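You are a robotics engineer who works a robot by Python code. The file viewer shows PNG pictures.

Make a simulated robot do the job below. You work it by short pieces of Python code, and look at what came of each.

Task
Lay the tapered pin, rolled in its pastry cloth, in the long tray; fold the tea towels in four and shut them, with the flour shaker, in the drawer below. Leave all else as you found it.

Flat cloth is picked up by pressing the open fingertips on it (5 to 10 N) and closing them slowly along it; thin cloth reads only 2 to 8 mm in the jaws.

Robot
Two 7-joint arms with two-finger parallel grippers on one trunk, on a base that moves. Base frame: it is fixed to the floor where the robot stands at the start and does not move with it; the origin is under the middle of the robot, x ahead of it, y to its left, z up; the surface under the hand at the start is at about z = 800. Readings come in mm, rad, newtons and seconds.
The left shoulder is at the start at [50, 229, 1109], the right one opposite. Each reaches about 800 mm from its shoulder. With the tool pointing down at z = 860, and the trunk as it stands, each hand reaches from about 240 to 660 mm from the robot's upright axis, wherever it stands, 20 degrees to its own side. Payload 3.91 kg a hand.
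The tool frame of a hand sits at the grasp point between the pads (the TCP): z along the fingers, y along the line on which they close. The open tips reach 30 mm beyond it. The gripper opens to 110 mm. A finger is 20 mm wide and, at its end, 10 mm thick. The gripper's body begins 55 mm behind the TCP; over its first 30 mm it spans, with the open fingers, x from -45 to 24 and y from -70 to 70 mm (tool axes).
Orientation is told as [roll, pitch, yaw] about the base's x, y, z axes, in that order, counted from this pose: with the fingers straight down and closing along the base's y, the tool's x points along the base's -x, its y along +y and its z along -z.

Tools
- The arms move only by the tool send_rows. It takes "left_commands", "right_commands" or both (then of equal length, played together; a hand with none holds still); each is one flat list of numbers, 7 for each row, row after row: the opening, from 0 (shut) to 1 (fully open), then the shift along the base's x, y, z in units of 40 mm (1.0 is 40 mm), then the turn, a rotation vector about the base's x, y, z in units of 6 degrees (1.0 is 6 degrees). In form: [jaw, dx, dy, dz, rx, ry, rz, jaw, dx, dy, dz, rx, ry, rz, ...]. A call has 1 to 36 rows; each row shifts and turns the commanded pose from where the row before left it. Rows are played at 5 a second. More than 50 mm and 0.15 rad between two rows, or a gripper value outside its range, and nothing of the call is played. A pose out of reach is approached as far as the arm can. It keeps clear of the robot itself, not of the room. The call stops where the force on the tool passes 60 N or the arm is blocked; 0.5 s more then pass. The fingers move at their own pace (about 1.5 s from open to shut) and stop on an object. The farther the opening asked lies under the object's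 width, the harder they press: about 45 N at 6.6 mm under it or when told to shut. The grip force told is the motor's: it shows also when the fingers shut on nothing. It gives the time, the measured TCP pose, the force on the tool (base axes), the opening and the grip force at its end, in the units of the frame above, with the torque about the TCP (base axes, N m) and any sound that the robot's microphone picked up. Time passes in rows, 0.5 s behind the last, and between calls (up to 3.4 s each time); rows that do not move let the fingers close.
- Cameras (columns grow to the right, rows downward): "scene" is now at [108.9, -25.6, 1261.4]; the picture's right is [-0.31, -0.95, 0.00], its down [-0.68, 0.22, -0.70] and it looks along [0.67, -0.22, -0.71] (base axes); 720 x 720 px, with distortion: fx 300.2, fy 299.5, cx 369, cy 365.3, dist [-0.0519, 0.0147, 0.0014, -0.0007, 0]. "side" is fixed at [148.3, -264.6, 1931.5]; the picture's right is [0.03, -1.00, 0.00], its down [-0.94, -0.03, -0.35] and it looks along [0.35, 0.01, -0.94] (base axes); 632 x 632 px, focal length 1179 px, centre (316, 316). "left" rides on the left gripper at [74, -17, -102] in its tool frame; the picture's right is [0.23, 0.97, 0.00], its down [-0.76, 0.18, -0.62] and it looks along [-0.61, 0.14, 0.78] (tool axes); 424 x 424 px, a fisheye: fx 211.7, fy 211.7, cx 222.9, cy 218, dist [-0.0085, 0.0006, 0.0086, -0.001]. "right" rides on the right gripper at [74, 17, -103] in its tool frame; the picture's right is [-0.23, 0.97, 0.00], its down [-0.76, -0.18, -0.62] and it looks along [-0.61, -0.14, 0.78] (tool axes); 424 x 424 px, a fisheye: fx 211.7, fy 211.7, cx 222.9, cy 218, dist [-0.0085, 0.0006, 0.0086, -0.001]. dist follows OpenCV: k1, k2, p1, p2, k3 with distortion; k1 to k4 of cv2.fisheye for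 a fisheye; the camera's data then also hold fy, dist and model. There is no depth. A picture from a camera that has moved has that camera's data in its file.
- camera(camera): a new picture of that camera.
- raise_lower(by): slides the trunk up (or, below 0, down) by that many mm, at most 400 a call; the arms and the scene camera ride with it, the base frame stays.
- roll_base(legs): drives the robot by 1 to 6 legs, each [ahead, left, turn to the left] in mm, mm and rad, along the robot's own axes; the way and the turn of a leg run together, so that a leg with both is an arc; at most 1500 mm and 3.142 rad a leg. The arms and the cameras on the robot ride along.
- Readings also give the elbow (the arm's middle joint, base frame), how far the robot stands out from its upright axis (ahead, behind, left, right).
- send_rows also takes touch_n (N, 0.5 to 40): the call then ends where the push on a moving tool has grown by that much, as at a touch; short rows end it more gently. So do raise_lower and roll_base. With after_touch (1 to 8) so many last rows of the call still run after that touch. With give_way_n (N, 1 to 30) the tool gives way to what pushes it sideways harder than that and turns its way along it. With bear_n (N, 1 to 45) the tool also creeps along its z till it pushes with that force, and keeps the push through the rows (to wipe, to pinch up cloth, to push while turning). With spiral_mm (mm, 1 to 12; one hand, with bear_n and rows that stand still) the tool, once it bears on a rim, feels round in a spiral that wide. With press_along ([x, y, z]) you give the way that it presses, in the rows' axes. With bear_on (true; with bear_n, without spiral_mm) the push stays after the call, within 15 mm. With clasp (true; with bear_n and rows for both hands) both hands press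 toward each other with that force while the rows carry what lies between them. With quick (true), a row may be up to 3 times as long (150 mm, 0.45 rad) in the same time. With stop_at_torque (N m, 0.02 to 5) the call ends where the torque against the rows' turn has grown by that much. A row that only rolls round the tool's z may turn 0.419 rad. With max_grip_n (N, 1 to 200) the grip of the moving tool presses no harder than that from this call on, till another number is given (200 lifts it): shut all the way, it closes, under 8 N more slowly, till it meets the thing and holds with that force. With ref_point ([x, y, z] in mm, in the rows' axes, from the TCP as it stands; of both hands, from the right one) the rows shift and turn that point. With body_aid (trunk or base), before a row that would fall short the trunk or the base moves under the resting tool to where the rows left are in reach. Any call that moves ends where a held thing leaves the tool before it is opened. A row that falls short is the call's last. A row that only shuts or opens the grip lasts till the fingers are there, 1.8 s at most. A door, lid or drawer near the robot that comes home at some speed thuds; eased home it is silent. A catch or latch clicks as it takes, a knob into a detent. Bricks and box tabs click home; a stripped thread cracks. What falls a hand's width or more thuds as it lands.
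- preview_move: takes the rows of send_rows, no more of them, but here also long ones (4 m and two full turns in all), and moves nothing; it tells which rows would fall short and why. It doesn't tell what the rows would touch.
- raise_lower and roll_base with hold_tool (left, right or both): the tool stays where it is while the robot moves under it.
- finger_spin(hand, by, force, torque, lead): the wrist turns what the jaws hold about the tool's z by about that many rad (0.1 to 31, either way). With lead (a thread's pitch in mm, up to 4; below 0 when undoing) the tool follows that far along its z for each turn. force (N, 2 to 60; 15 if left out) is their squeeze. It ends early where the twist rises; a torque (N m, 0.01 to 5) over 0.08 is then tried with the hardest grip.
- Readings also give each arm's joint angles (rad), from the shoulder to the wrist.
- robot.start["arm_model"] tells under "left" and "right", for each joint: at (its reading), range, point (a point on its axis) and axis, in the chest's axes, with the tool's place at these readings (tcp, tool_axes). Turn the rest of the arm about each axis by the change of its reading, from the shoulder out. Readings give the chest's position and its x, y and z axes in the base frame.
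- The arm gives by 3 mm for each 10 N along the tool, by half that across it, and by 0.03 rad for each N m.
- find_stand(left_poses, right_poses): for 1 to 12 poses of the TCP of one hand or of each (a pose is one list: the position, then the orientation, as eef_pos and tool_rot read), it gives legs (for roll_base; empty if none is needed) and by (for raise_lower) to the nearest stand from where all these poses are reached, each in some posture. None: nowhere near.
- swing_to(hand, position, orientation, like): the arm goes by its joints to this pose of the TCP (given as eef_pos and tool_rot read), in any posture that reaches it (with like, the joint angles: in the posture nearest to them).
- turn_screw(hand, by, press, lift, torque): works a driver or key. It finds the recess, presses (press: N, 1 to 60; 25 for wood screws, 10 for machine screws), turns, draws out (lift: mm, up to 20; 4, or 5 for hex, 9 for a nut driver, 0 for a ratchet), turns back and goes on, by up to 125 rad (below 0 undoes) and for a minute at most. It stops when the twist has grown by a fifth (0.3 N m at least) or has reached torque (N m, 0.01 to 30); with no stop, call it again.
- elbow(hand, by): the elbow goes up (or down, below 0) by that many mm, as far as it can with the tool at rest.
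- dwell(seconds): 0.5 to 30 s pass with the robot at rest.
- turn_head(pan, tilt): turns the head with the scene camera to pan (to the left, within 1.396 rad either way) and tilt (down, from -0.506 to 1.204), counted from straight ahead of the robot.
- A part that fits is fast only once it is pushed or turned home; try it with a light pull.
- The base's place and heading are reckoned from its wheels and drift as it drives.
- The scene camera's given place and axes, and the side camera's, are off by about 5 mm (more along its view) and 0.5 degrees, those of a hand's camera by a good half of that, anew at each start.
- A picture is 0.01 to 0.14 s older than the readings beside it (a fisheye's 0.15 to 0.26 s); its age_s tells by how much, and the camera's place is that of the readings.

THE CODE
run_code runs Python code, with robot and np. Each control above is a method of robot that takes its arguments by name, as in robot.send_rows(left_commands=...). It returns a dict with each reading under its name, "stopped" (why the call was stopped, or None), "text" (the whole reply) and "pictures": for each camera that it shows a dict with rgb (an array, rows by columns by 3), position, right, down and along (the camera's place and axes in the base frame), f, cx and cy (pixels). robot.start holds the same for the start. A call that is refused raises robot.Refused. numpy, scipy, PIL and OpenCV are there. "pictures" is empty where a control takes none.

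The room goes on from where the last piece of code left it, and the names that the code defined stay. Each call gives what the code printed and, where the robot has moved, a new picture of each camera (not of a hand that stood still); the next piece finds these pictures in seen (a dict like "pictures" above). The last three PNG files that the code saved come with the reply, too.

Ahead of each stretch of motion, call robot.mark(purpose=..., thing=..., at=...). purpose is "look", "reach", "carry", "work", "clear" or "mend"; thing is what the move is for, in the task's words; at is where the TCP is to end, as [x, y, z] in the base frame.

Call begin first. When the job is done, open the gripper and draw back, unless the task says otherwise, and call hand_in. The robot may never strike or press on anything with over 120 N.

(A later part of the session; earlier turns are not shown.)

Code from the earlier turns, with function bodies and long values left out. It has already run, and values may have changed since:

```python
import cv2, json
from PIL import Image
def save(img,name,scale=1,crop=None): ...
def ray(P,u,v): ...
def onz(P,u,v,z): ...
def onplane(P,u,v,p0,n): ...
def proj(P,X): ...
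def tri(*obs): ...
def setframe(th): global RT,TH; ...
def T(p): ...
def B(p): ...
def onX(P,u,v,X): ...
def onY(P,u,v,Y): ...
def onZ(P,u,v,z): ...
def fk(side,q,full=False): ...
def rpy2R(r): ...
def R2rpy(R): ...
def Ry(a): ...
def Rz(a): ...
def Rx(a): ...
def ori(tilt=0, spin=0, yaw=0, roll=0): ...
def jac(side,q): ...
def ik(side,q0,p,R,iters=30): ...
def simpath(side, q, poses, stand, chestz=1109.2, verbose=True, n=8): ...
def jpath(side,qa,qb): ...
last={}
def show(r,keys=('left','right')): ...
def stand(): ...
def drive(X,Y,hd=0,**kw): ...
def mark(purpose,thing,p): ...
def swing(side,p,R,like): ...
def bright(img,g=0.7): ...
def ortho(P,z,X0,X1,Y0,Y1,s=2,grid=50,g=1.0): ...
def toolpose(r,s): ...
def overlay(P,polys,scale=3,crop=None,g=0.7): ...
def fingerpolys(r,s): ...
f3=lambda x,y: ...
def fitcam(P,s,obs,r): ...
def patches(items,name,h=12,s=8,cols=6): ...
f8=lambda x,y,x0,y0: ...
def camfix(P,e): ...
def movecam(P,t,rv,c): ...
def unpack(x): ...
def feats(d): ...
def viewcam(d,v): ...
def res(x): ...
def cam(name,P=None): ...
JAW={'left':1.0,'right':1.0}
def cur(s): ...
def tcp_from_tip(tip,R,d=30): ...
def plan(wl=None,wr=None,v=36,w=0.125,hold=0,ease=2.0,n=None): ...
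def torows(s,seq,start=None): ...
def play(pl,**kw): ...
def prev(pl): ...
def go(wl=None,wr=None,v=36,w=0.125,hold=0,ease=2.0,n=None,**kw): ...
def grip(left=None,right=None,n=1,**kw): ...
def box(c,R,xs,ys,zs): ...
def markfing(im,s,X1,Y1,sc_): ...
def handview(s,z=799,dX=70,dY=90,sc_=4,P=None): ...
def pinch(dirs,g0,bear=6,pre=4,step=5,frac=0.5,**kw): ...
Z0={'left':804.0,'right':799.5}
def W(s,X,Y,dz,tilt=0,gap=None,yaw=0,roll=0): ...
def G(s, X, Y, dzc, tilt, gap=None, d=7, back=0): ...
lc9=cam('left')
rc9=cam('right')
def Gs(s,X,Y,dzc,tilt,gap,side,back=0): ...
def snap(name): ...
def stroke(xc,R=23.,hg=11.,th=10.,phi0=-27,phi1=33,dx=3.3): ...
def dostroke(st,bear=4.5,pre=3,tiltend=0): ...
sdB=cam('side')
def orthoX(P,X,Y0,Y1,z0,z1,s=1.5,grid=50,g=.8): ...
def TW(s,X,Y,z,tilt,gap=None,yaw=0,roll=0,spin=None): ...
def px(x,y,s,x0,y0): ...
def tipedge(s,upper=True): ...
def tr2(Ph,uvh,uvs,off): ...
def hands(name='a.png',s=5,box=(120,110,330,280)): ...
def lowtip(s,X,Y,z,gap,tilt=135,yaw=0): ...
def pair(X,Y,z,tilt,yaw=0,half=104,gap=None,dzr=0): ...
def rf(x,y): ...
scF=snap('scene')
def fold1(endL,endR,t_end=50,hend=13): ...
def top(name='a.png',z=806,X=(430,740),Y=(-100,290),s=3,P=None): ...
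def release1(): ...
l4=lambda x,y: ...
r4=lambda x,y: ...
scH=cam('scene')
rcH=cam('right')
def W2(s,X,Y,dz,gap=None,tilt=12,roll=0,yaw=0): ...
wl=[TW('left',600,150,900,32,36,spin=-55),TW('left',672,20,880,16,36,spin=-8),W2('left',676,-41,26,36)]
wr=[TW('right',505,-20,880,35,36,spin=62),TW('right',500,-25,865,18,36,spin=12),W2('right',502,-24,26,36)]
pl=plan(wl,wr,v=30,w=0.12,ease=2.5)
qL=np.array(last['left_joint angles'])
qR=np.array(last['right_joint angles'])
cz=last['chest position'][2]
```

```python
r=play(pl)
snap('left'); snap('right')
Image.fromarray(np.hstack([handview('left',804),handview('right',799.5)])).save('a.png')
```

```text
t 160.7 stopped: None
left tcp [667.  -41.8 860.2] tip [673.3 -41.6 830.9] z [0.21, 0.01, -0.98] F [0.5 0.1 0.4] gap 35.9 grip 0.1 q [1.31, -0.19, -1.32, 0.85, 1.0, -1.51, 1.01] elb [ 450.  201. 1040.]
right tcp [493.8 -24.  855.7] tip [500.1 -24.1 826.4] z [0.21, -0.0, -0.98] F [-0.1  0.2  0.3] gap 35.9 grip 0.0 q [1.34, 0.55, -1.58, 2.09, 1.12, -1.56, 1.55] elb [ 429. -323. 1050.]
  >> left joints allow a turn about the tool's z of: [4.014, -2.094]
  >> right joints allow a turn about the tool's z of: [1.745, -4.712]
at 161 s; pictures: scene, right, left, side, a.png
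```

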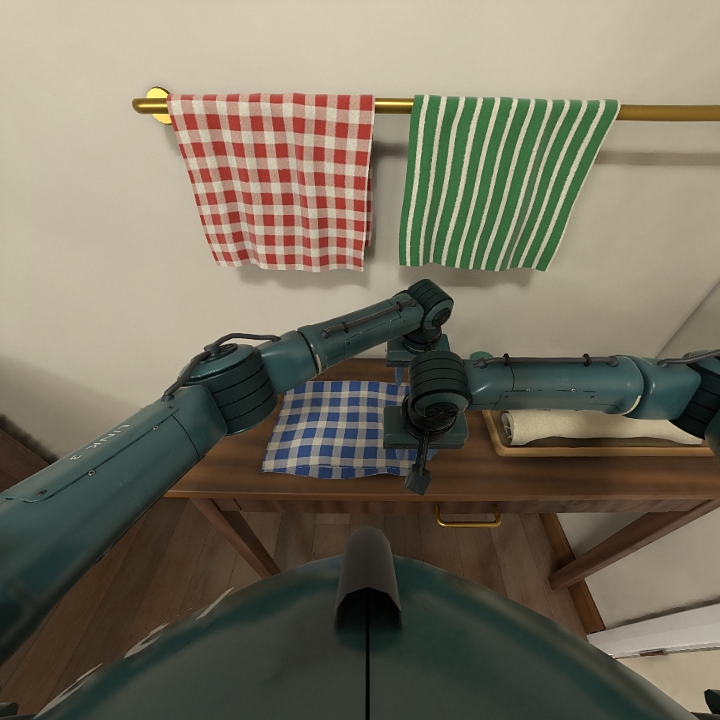

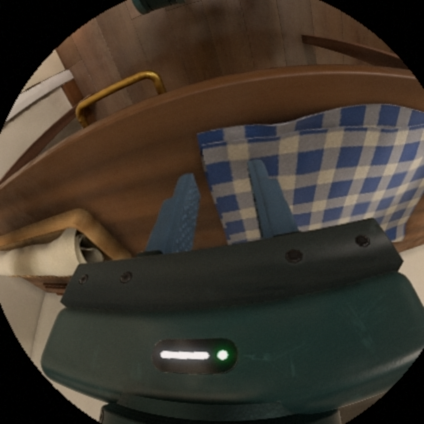

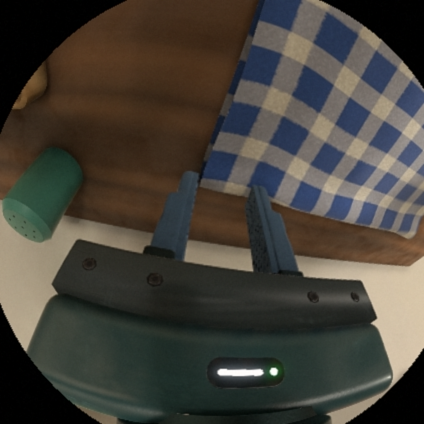

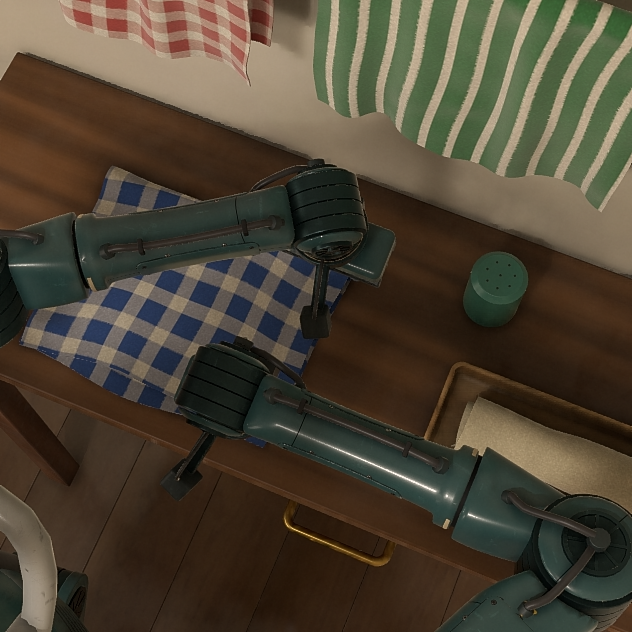

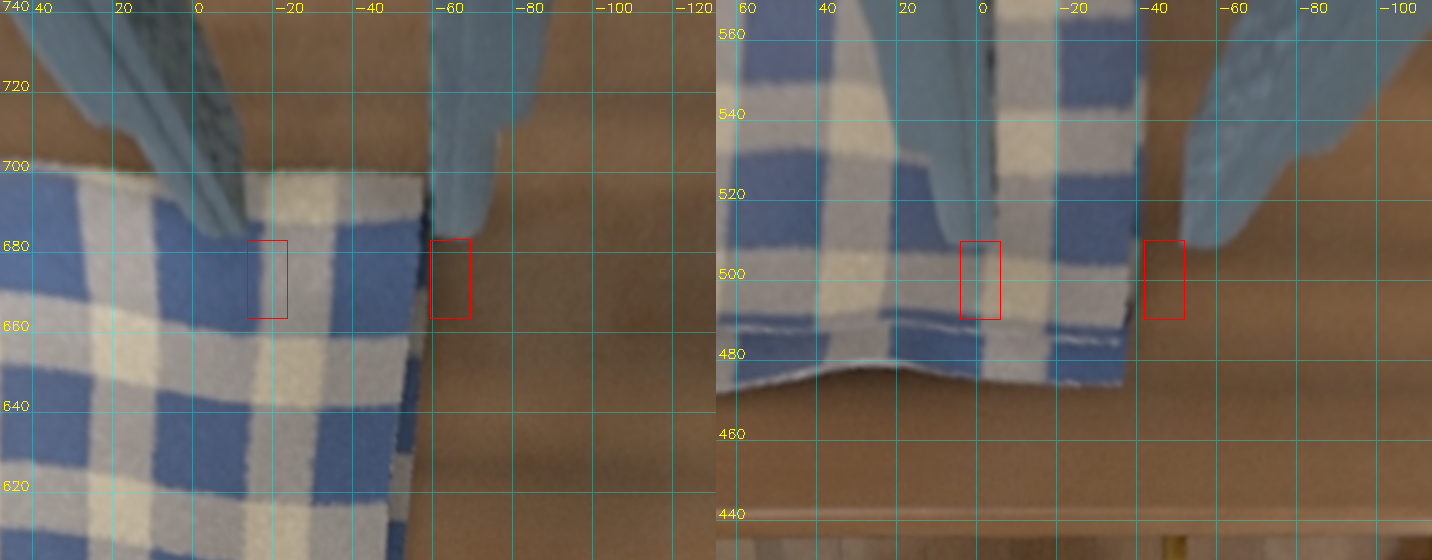

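```python
S=snap('side'); 
top('a.png',806,(430,760),(-130,290),3,S)
Image.fromarray(snap('scene')['rgb']).resize((1080,1080)).save('b.png')
hands('c.png',4,(90,90,350,300))
print(last.keys()); 
for s in('left','right'):
    p,R=cur(s); print(s,p,p+30*R[:,2],last[s+'_joint angles'])
```

```text
dict_keys(['stopped', 'text', 'time', 'left_eef_pos', 'left_tool_rot', 'left_ft_force', 'left_ft_torque', 'left_finger_gap', 'left_finger_force', 'left_joint angles', 'left_elbow', 'right_eef_pos', 'right_tool_rot', 'right_ft_force', 'right_ft_torque', 'right_finger_gap', 'right_finger_force', 'right_joint angles', 'right_elbow', 'trunk travel left (down, up)', 'robot x, y, heading', 'stands out', 'chest position', 'chest axes', 'head pan, tilt', "right joints allow a turn about the tool's z of", 'left_mean force', 'right_mean force', 'stopped in row 4 (right hand)', 'stopped in row 10 (right hand)', 'stopped in row 12 (right hand)', "left joints allow a turn about the tool's z of", 'stopped in row 5 (left hand)', 'taken', 'left hand out of reach, approached as far as the arm can', 'stopped in row 8 (right hand)'])
left [667.  -41.8 860.2] [673.3 -41.6 830.9] [1.307, -0.194, -1.325, 0.855, 1.0, -1.51, 1.007]
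right [493.8 -24.  855.7] [500.1 -24.1 826.4] [1.34, 0.548, -1.58, 2.094, 1.124, -1.557, 1.555]
at 161 s; pictures: a.png, b.png
```

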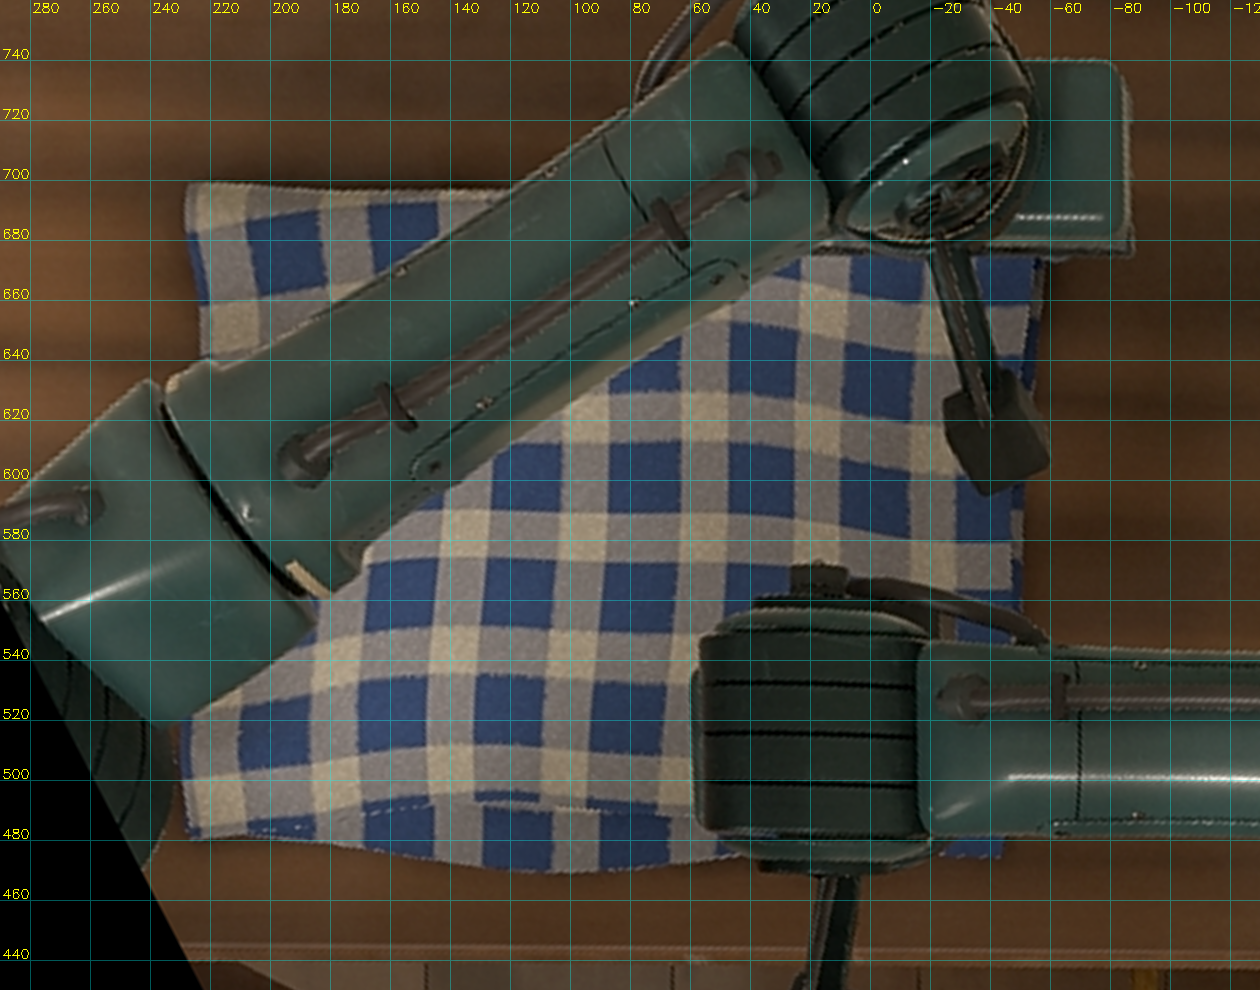

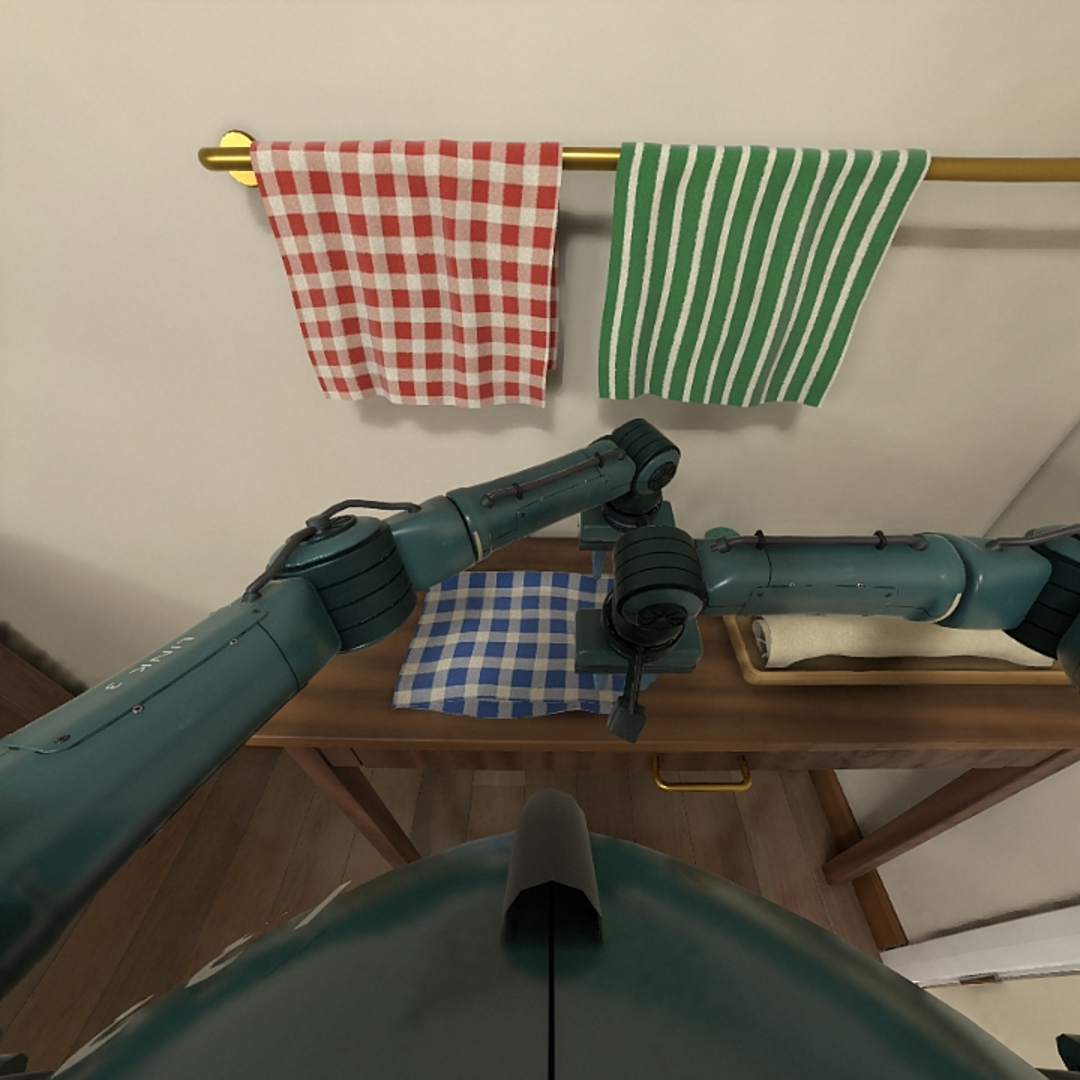

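```python
mark('reach','blue tea towel, right edge',[675,-44,834])
r=go([W2('left',675,-44.5,8,36),W2('left',675,-44.5,1,36)],[W2('right',504,-24.5,8,36),W2('right',504,-24.5,1,36)],v=7,ease=1.5,touch_n=3)
r=pinch({'left':(0,1,0),'right':(0,1,0)},36,max_grip_n=25)
L=snap('left');Rr=snap('right')
Image.fromarray(np.hstack([cv2.resize(bright(P['rgb'])[110:300,110:330],None,fx=3.5,fy=3.5,interpolation=cv2.INTER_CUBIC) for P in(L,Rr)])).save('a.png')
```

```text
t 162.6 stopped: stopped in row 6 (left hand): the force on the tool changed by as much as was asked; the commanded pose now lies on the row's line, as far along as the tool got
left tcp [669.  -43.9 837.5] tip [675.3 -44.  808.2] z [0.21, -0.0, -0.98] F [0.3 0.  1.5] gap 35.9 grip 0.2 q [1.27, -0.21, -1.33, 0.81, 0.98, -1.46, 0.99] elb [ 447.  196. 1029.]
right tcp [496.9 -24.3 832.3] tip [503.2 -24.4 803. ] z [0.21, -0.0, -0.98] F [0.1 0.  0.8] gap 35.9 grip 0.1 q [1.3, 0.55, -1.61, 2.06, 1.07, -1.52, 1.54] elb [ 426. -322. 1038.]
  >> left joints allow a turn about the tool's z of: [4.014, -2.094]
  >> right joints allow a turn about the tool's z of: [1.92, -4.712]
  >> stopped in row 6 (left hand): the force on the tool changed by as much as was asked; the commanded pose now lies on the row's line, as far along as the tool got
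t 165.3 stopped: None
left tcp [669.8 -28.  837.2] tip [676.1 -28.2 807.9] z [0.21, -0.01, -0.98] F [ 0.5 -1.2  5.7] gap 5.2 grip 26.2 q [1.26, -0.15, -1.32, 0.88, 0.98, -1.47, 0.99] elb [ 450.  213. 1025.]
right tcp [498.6  -8.3 831.6] tip [504.8  -8.3 802.2] z [0.21, 0.0, -0.98] F [-0.1 -0.9  6.2] gap 4.4 grip 25.5 q [1.29, 0.49, -1.6, 2.02, 1.07, -1.53, 1.55] elb [ 433. -308. 1034.]
  >> left joints allow a turn about the tool's z of: [4.014, -2.094]
  >> right joints allow a turn about the tool's z of: [1.92, -4.712]
at 165 s; pictures: scene, right, left, side, a.png
```

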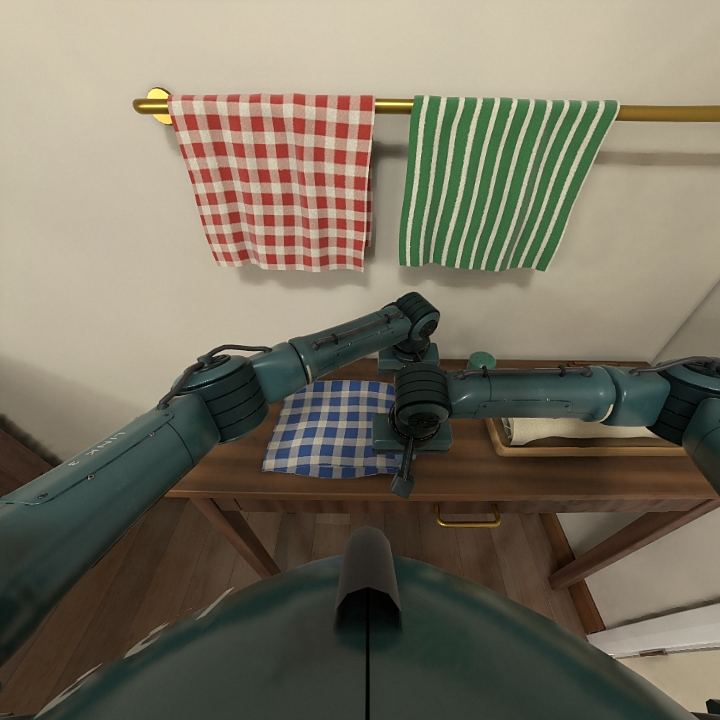

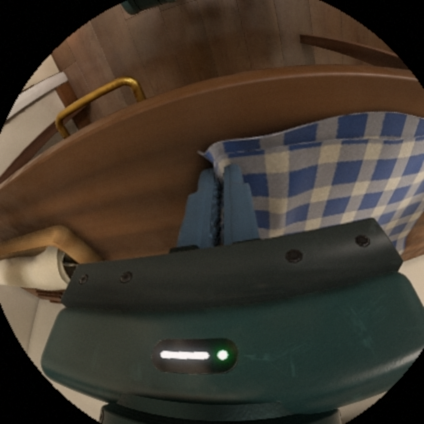

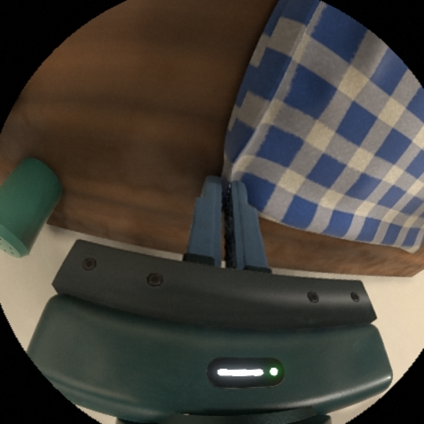

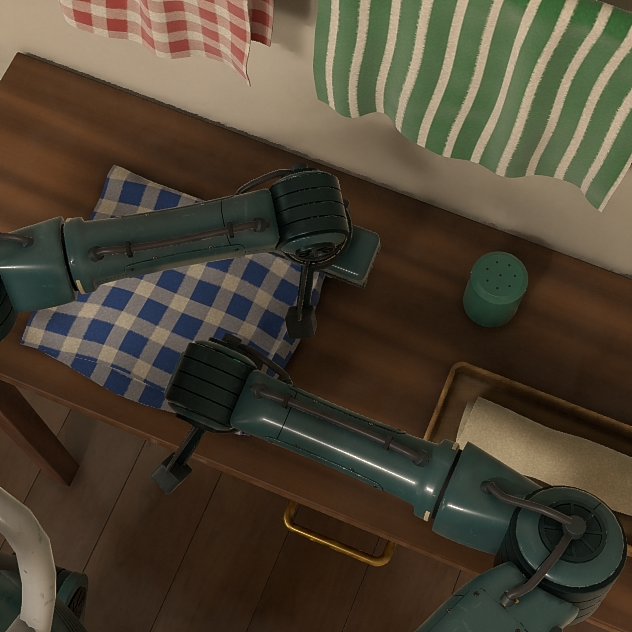

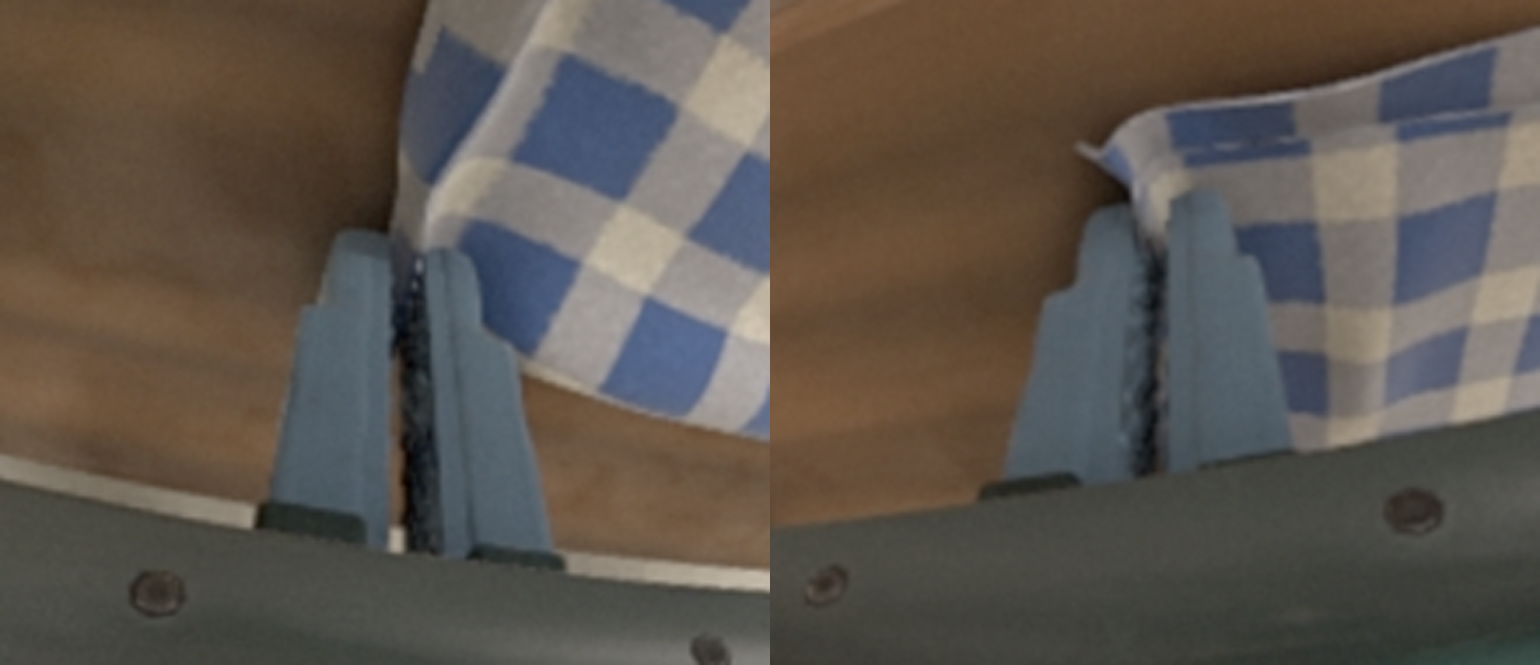

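```python
def fold2(endL,endR,roll=-12,hend=11,sg=1,upto=None):
    out=[]
    for s,e in(('left',endL),('right',endR)):
        p,R=cur(s); t0=p+30*R[:,2]; D=e[1]-t0[1]; k=abs(D)/215.; w=[]
        for y,h,f in((9,20,0),(45,60,0),(97,98,.15),(138,90,.5),(180,55,.85),(205,24,1),(215,hend,1))[:upto]:
            w.append(W2(s,t0[0]+(e[0]-t0[0])*y/215,t0[1]+D*y/215,h*k if h>30 else h,roll=roll*f))
        out.append(w)
    return out
wl,wr=fold2((676,194),(505,203))
pl=plan(wl,wr,v=14,ease=2); prev(pl)
```

```text
preview 24 rows: every row is in reach
at 165 s; pictures: scene, side
```

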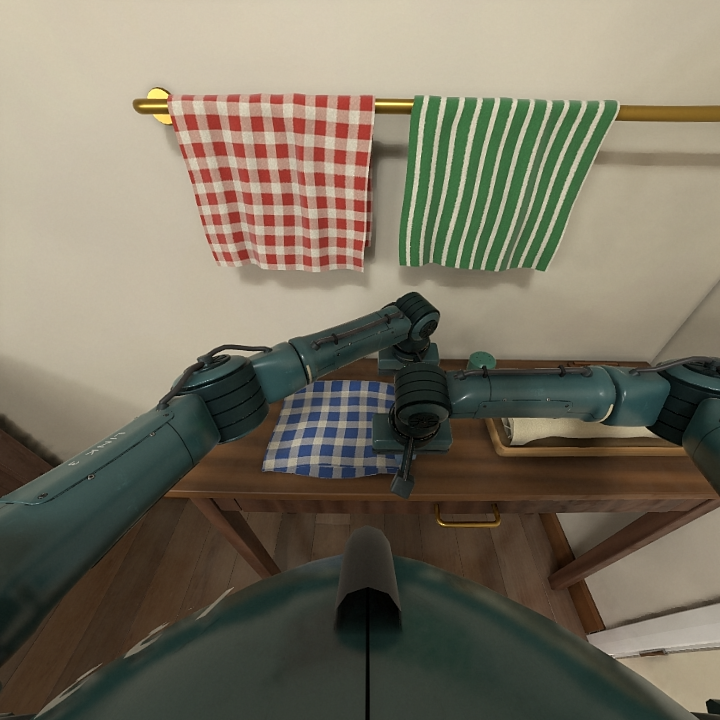

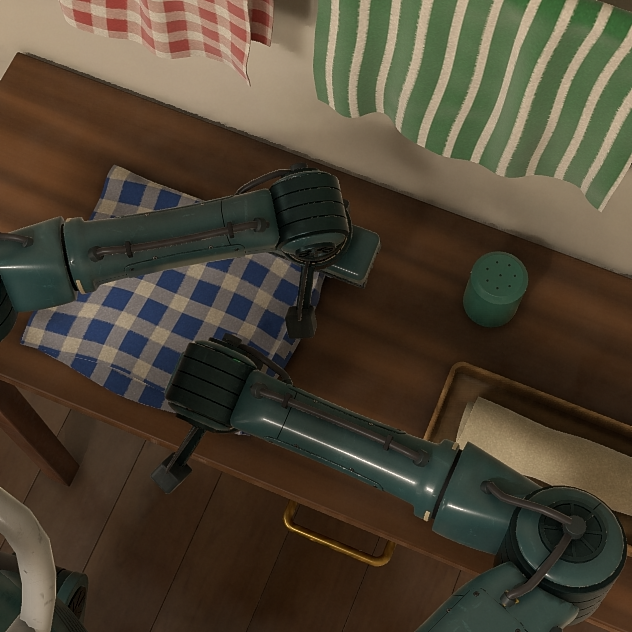

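```python
mark('work','fold blue tea towel across',[670,200,845])
r=play(pl)
L=snap('left');Rr=snap('right')
Image.fromarray(np.hstack([cv2.resize(bright(P['rgb'])[90:300,110:330],None,fx=3.2,fy=3.2,interpolation=cv2.INTER_CUBIC) for P in(L,Rr)])).save('a.png')
```

```text
t 170.3 stopped: None
left tcp [670.2 199.2 842.2] tip [676.6 193.3 813.5] z [0.21, -0.2, -0.96] F [ 0.5 -1.2  2.2] gap 5.2 grip 26.8 q [1.08, 0.56, -1.1, 1.46, 1.13, -1.41, 0.79] elb [402. 430. 994.]
right tcp [498.7 207.9 837.7] tip [504.9 201.8 809. ] z [0.21, -0.2, -0.96] F [-0.1 -1.2  2.9] gap 4.8 grip 25.5 q [1.36, -0.36, -1.67, 1.18, 1.19, -1.68, 1.54] elb [ 437.  -51. 1053.]
  >> left joints allow a turn about the tool's z of: [3.84, -2.443]
  >> right joints allow a turn about the tool's z of: [1.571, -4.538]
at 170 s; pictures: scene, right, left, side, a.png
```

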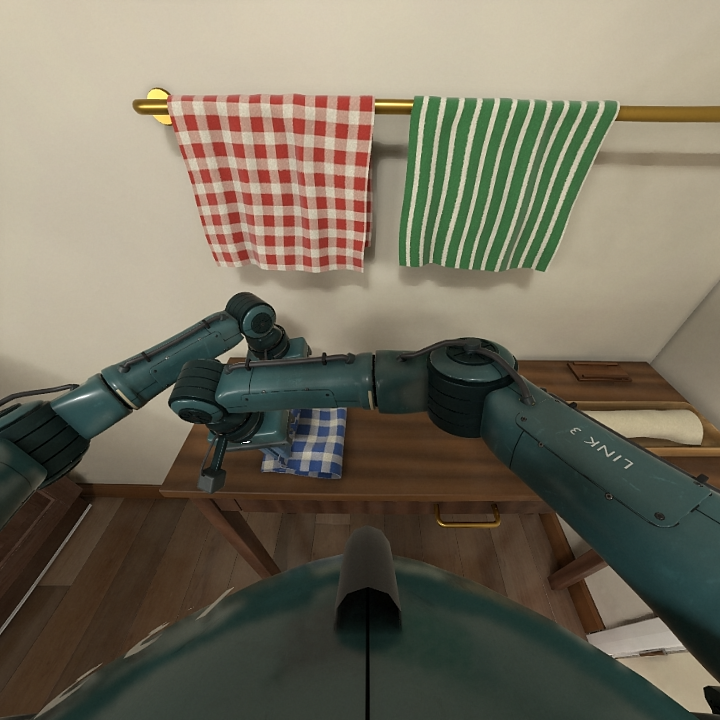

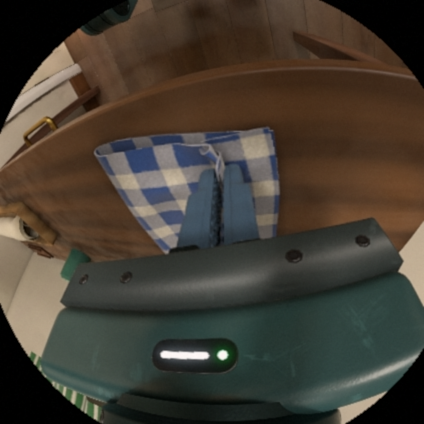

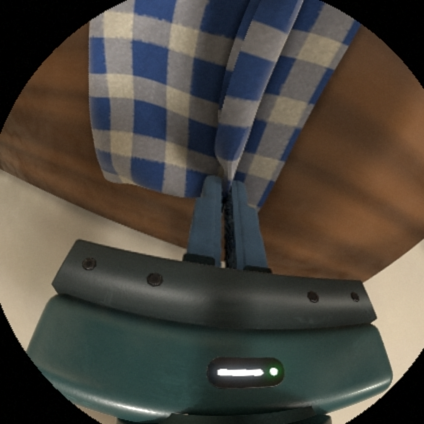

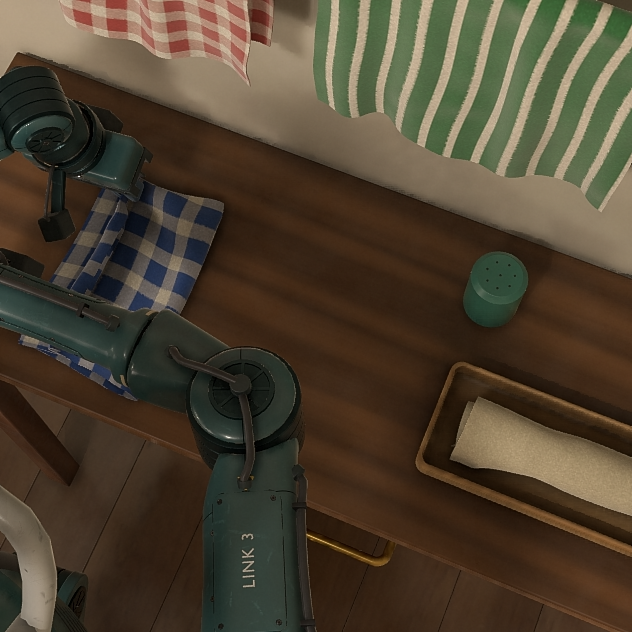

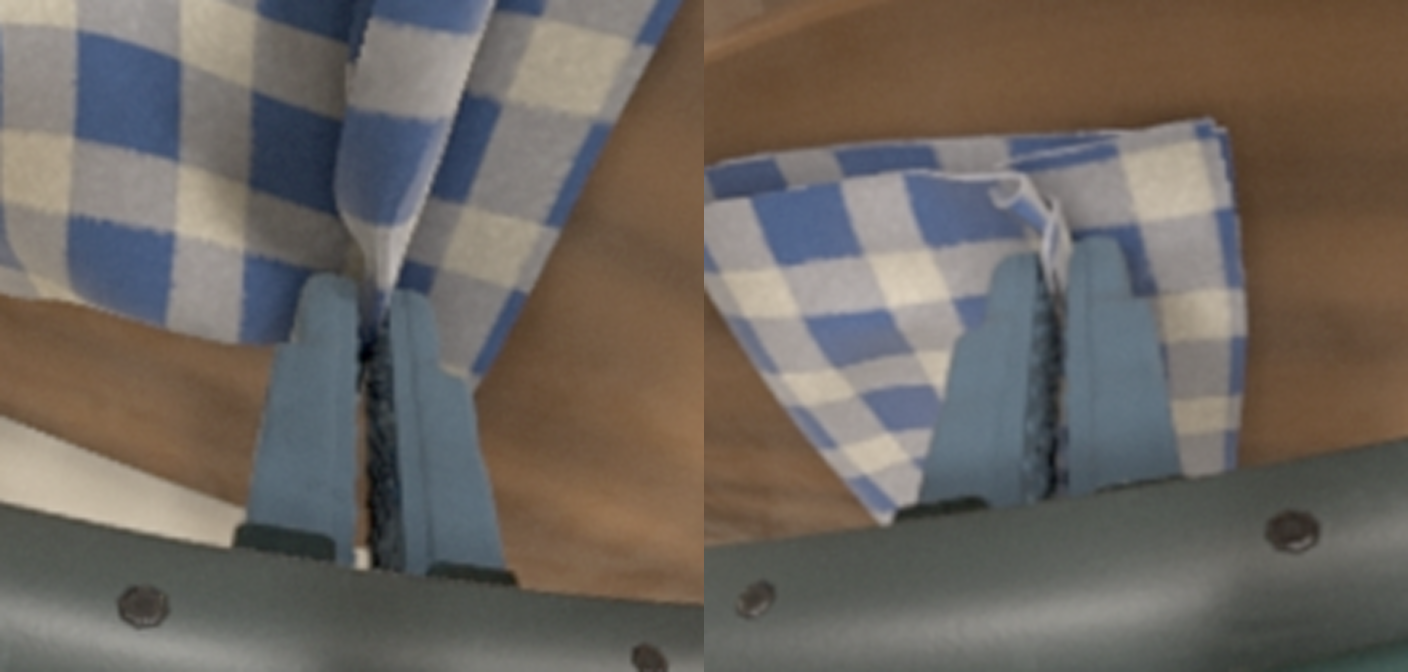

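```python
top('a.png',808,(450,740),(40,280),4)
for s,nm in(('left','b.png'),('right','c.png')):
    p,R=cur(s); t=p+30*R[:,2]
    Image.fromarray(ortho(cam(s),Z0[s]+3,t[0]-90,t[0]+50,t[1]-130,t[1]+70,5,grid=10,g=.85)).save(nm)
```

```text
Traceback (most recent call last):
  File "code91", line 4, in <module>
    Image.fromarray(ortho(cam(s),Z0[s]+3,t[0]-90,t[0]+50,t[1]-130,t[1]+70,5,grid=10,g=.85)).save(nm)
                    ~~~~~^^^^^^^^^^^^^^^^^^^^^^^^^^^^^^^^^^^^^^^^^^^^^^^^^^^^^^^^^^^^^^^^^
  File "code12", line 13, in ortho
    for X in range(int(np.ceil(X0/grid))*grid,X1,grid):
             ~~~~~^^^^^^^^^^^^^^^^^^^^^^^^^^^^^^^^^^^^
TypeError: 'numpy.float64' object cannot be interpreted as an integer
at 170 s; pictures: a.png
```

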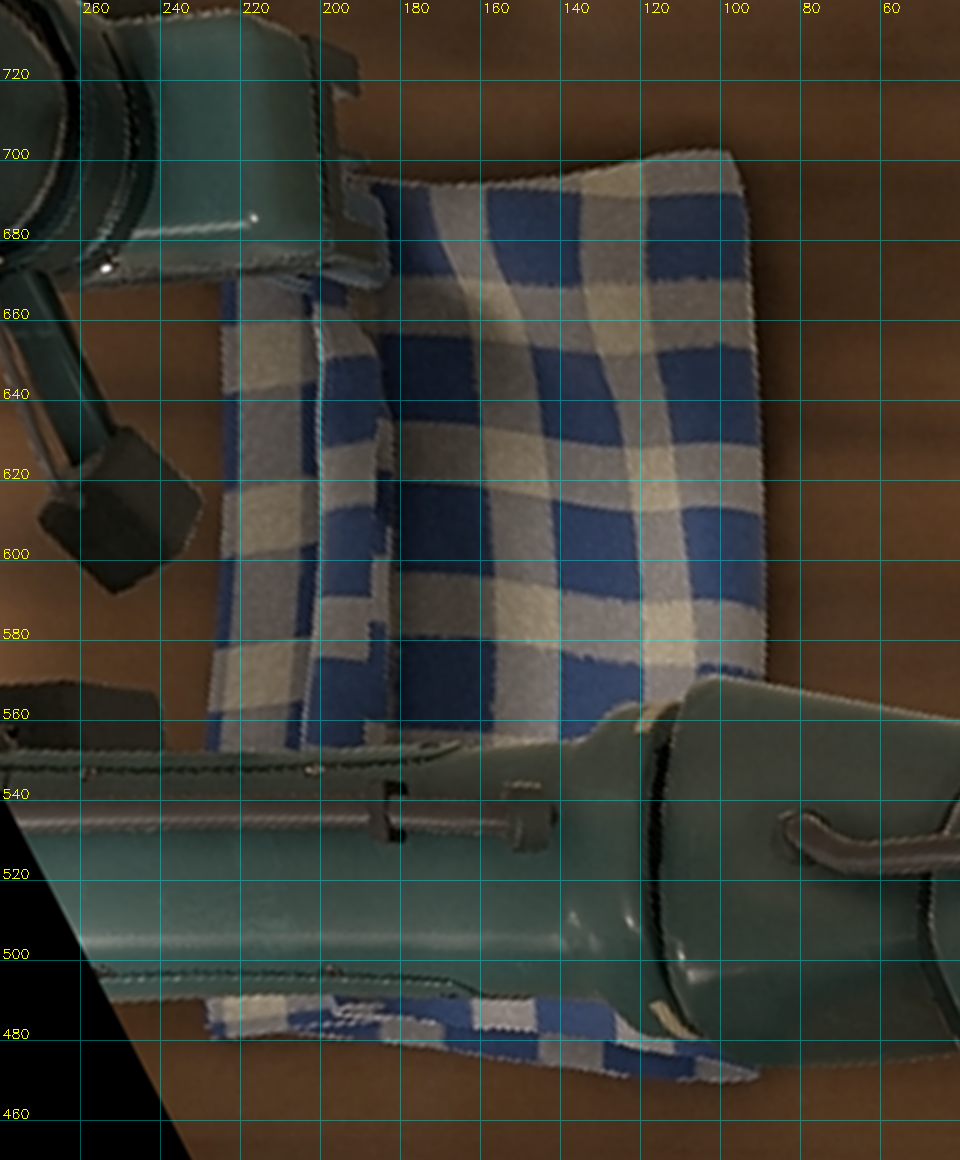

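```python
mark('clear','blue tea towel',[670,217,846])
def relrows(s,steps):
    rows=[]
    for g,d in steps: rows+=[g/110.]+(B(np.array(d,float))/40).tolist()+[0,0,0]
    JAW[s]=steps[-1][0]/110.; return rows
st=[(16,(0,5,1)),(28,(0,6,1)),(40,(0,6,1)),(40,(0,0,0))]
r=show(robot.send_rows(left_commands=relrows('left',st),right_commands=relrows('right',st)))
L=snap('left');Rr=snap('right')
Image.fromarray(np.hstack([cv2.resize(bright(P['rgb'])[60:300,110:330],None,fx=3.2,fy=3.2,interpolation=cv2.INTER_CUBIC) for P in(L,Rr)])).save('a.png')
top('b.png',808,(450,740),(40,280),3,snap('side'))
```

```text
t 171.3 stopped: None
left tcp [670.  217.  844.2] tip [676.4 211.2 815.5] z [0.21, -0.2, -0.96] F [ 0.5 -0.7  0.4] gap 39.6 grip 0.0 q [1.07, 0.6, -1.09, 1.47, 1.15, -1.41, 0.76] elb [397. 441. 996.]
right tcp [498.5 222.9 838.8] tip [504.6 216.6 810.1] z [0.2, -0.21, -0.96] F [ 0.2 -0.2 -0.1] gap 40.3 grip 0.0 q [1.25, -0.41, -1.55, 1.1, 1.03, -1.76, 1.47] elb [ 422.  -36. 1028.]
  >> left joints allow a turn about the tool's z of: [3.84, -2.443]
  >> right joints allow a turn about the tool's z of: [1.571, -4.538]
at 171 s; pictures: scene, right, left, side, a.png, b.png
```

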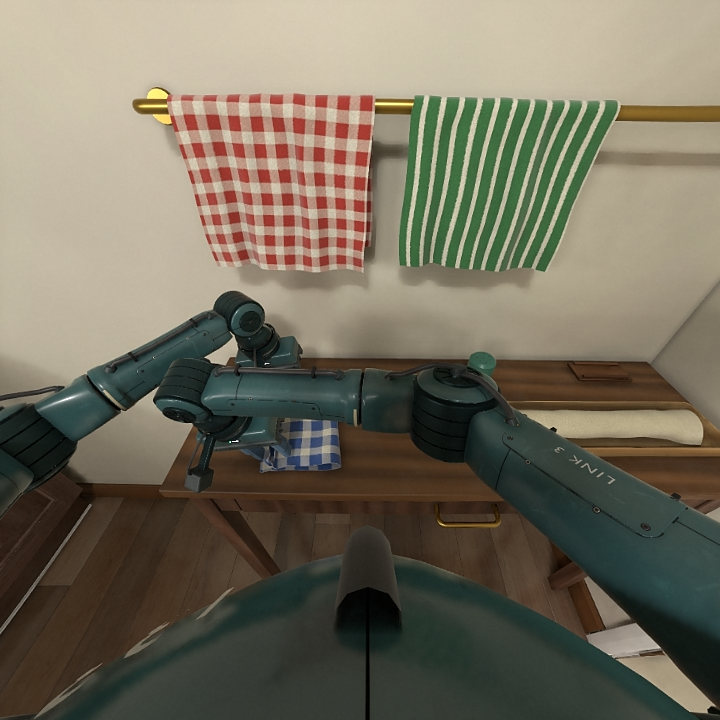

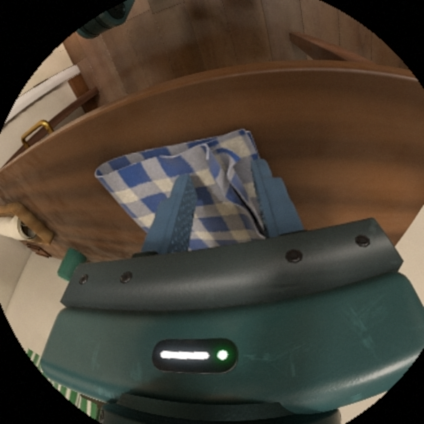

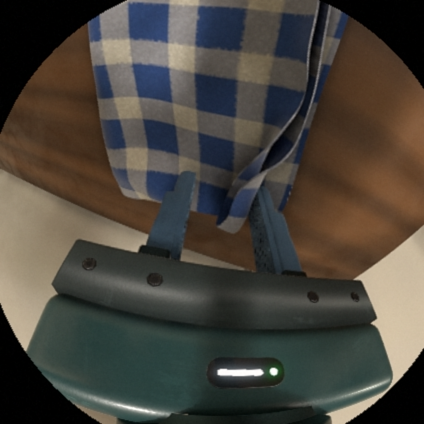

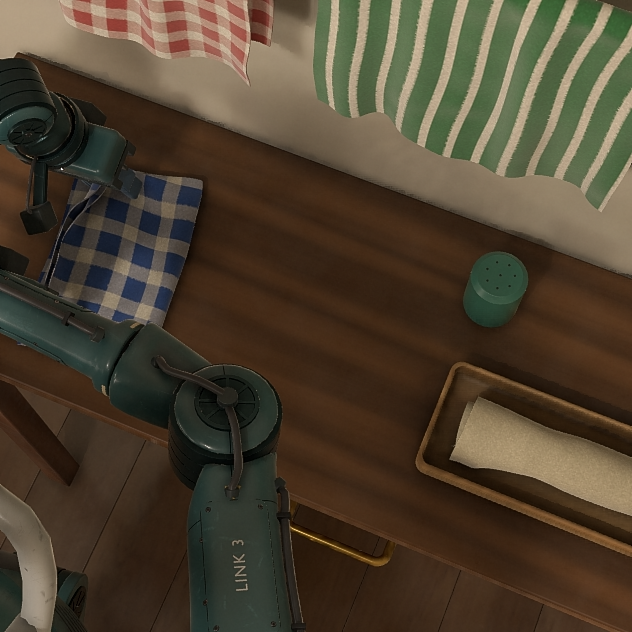

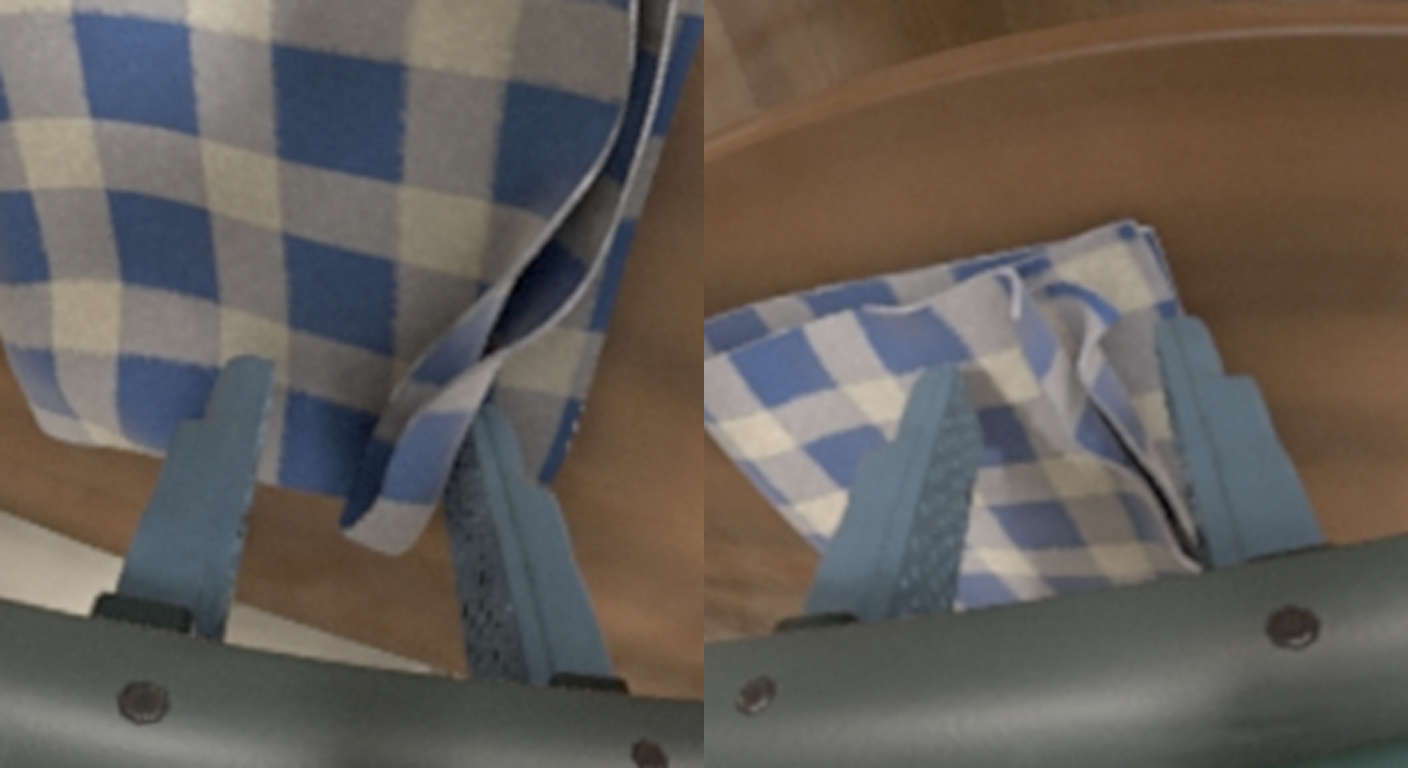

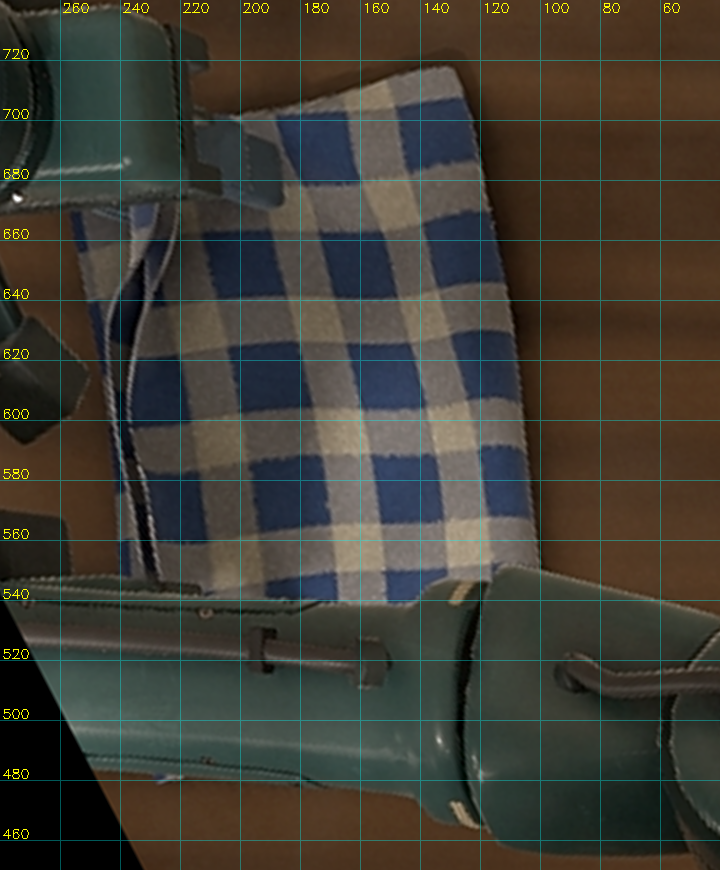

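```python
wl=[W2('left',676.5,214,19,40,roll=-9),W2('left',676.5,240,22,40,roll=-2),W2('left',674,262,30,40,roll=4),W2('left',668,268,60,40,roll=4)]
wr=[W2('right',504.6,219,18,40,roll=-9),W2('right',504.6,243,21,40,roll=-1),W2('right',504,258,29,40,roll=6),W2('right',502,258,60,40,roll=8)]
pl=plan(wl,wr,v=11,ease=1.5); prev(pl)
r=play(pl)
L=snap('left');Rr=snap('right')
Image.fromarray(np.hstack([cv2.resize(bright(P['rgb'])[20:280,60:300],None,fx=3,fy=3,interpolation=cv2.INTER_CUBIC) for P in(L,Rr)])).save('a.png')
top('b.png',808,(450,740),(40,300),3,snap('side'))
```

```text
preview 9 rows: every row is in reach
t 173.6 stopped: None
left tcp [662.  266.1 893.1] tip [668.1 267.9 863.8] z [0.2, 0.06, -0.98] F [ 0.4 -0.1  0.3] gap 39.6 grip 0.0 q [1.22, 0.65, -1.16, 1.54, 1.09, -1.64, 0.76] elb [ 403.  453. 1032.]
right tcp [496.2 253.6 889. ] tip [502.6 257.7 860. ] z [0.21, 0.14, -0.97] F [-0.1 -0.  -0.1] gap 40.3 grip 0.1 q [1.25, -0.3, -1.39, 1.33, 0.99, -1.61, 1.57] elb [ 437.  -69. 1025.]
  >> left joints allow a turn about the tool's z of: [3.84, -2.443]
  >> right joints allow a turn about the tool's z of: [1.571, -4.712]
at 174 s; pictures: scene, right, left, side, a.png, b.png
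```

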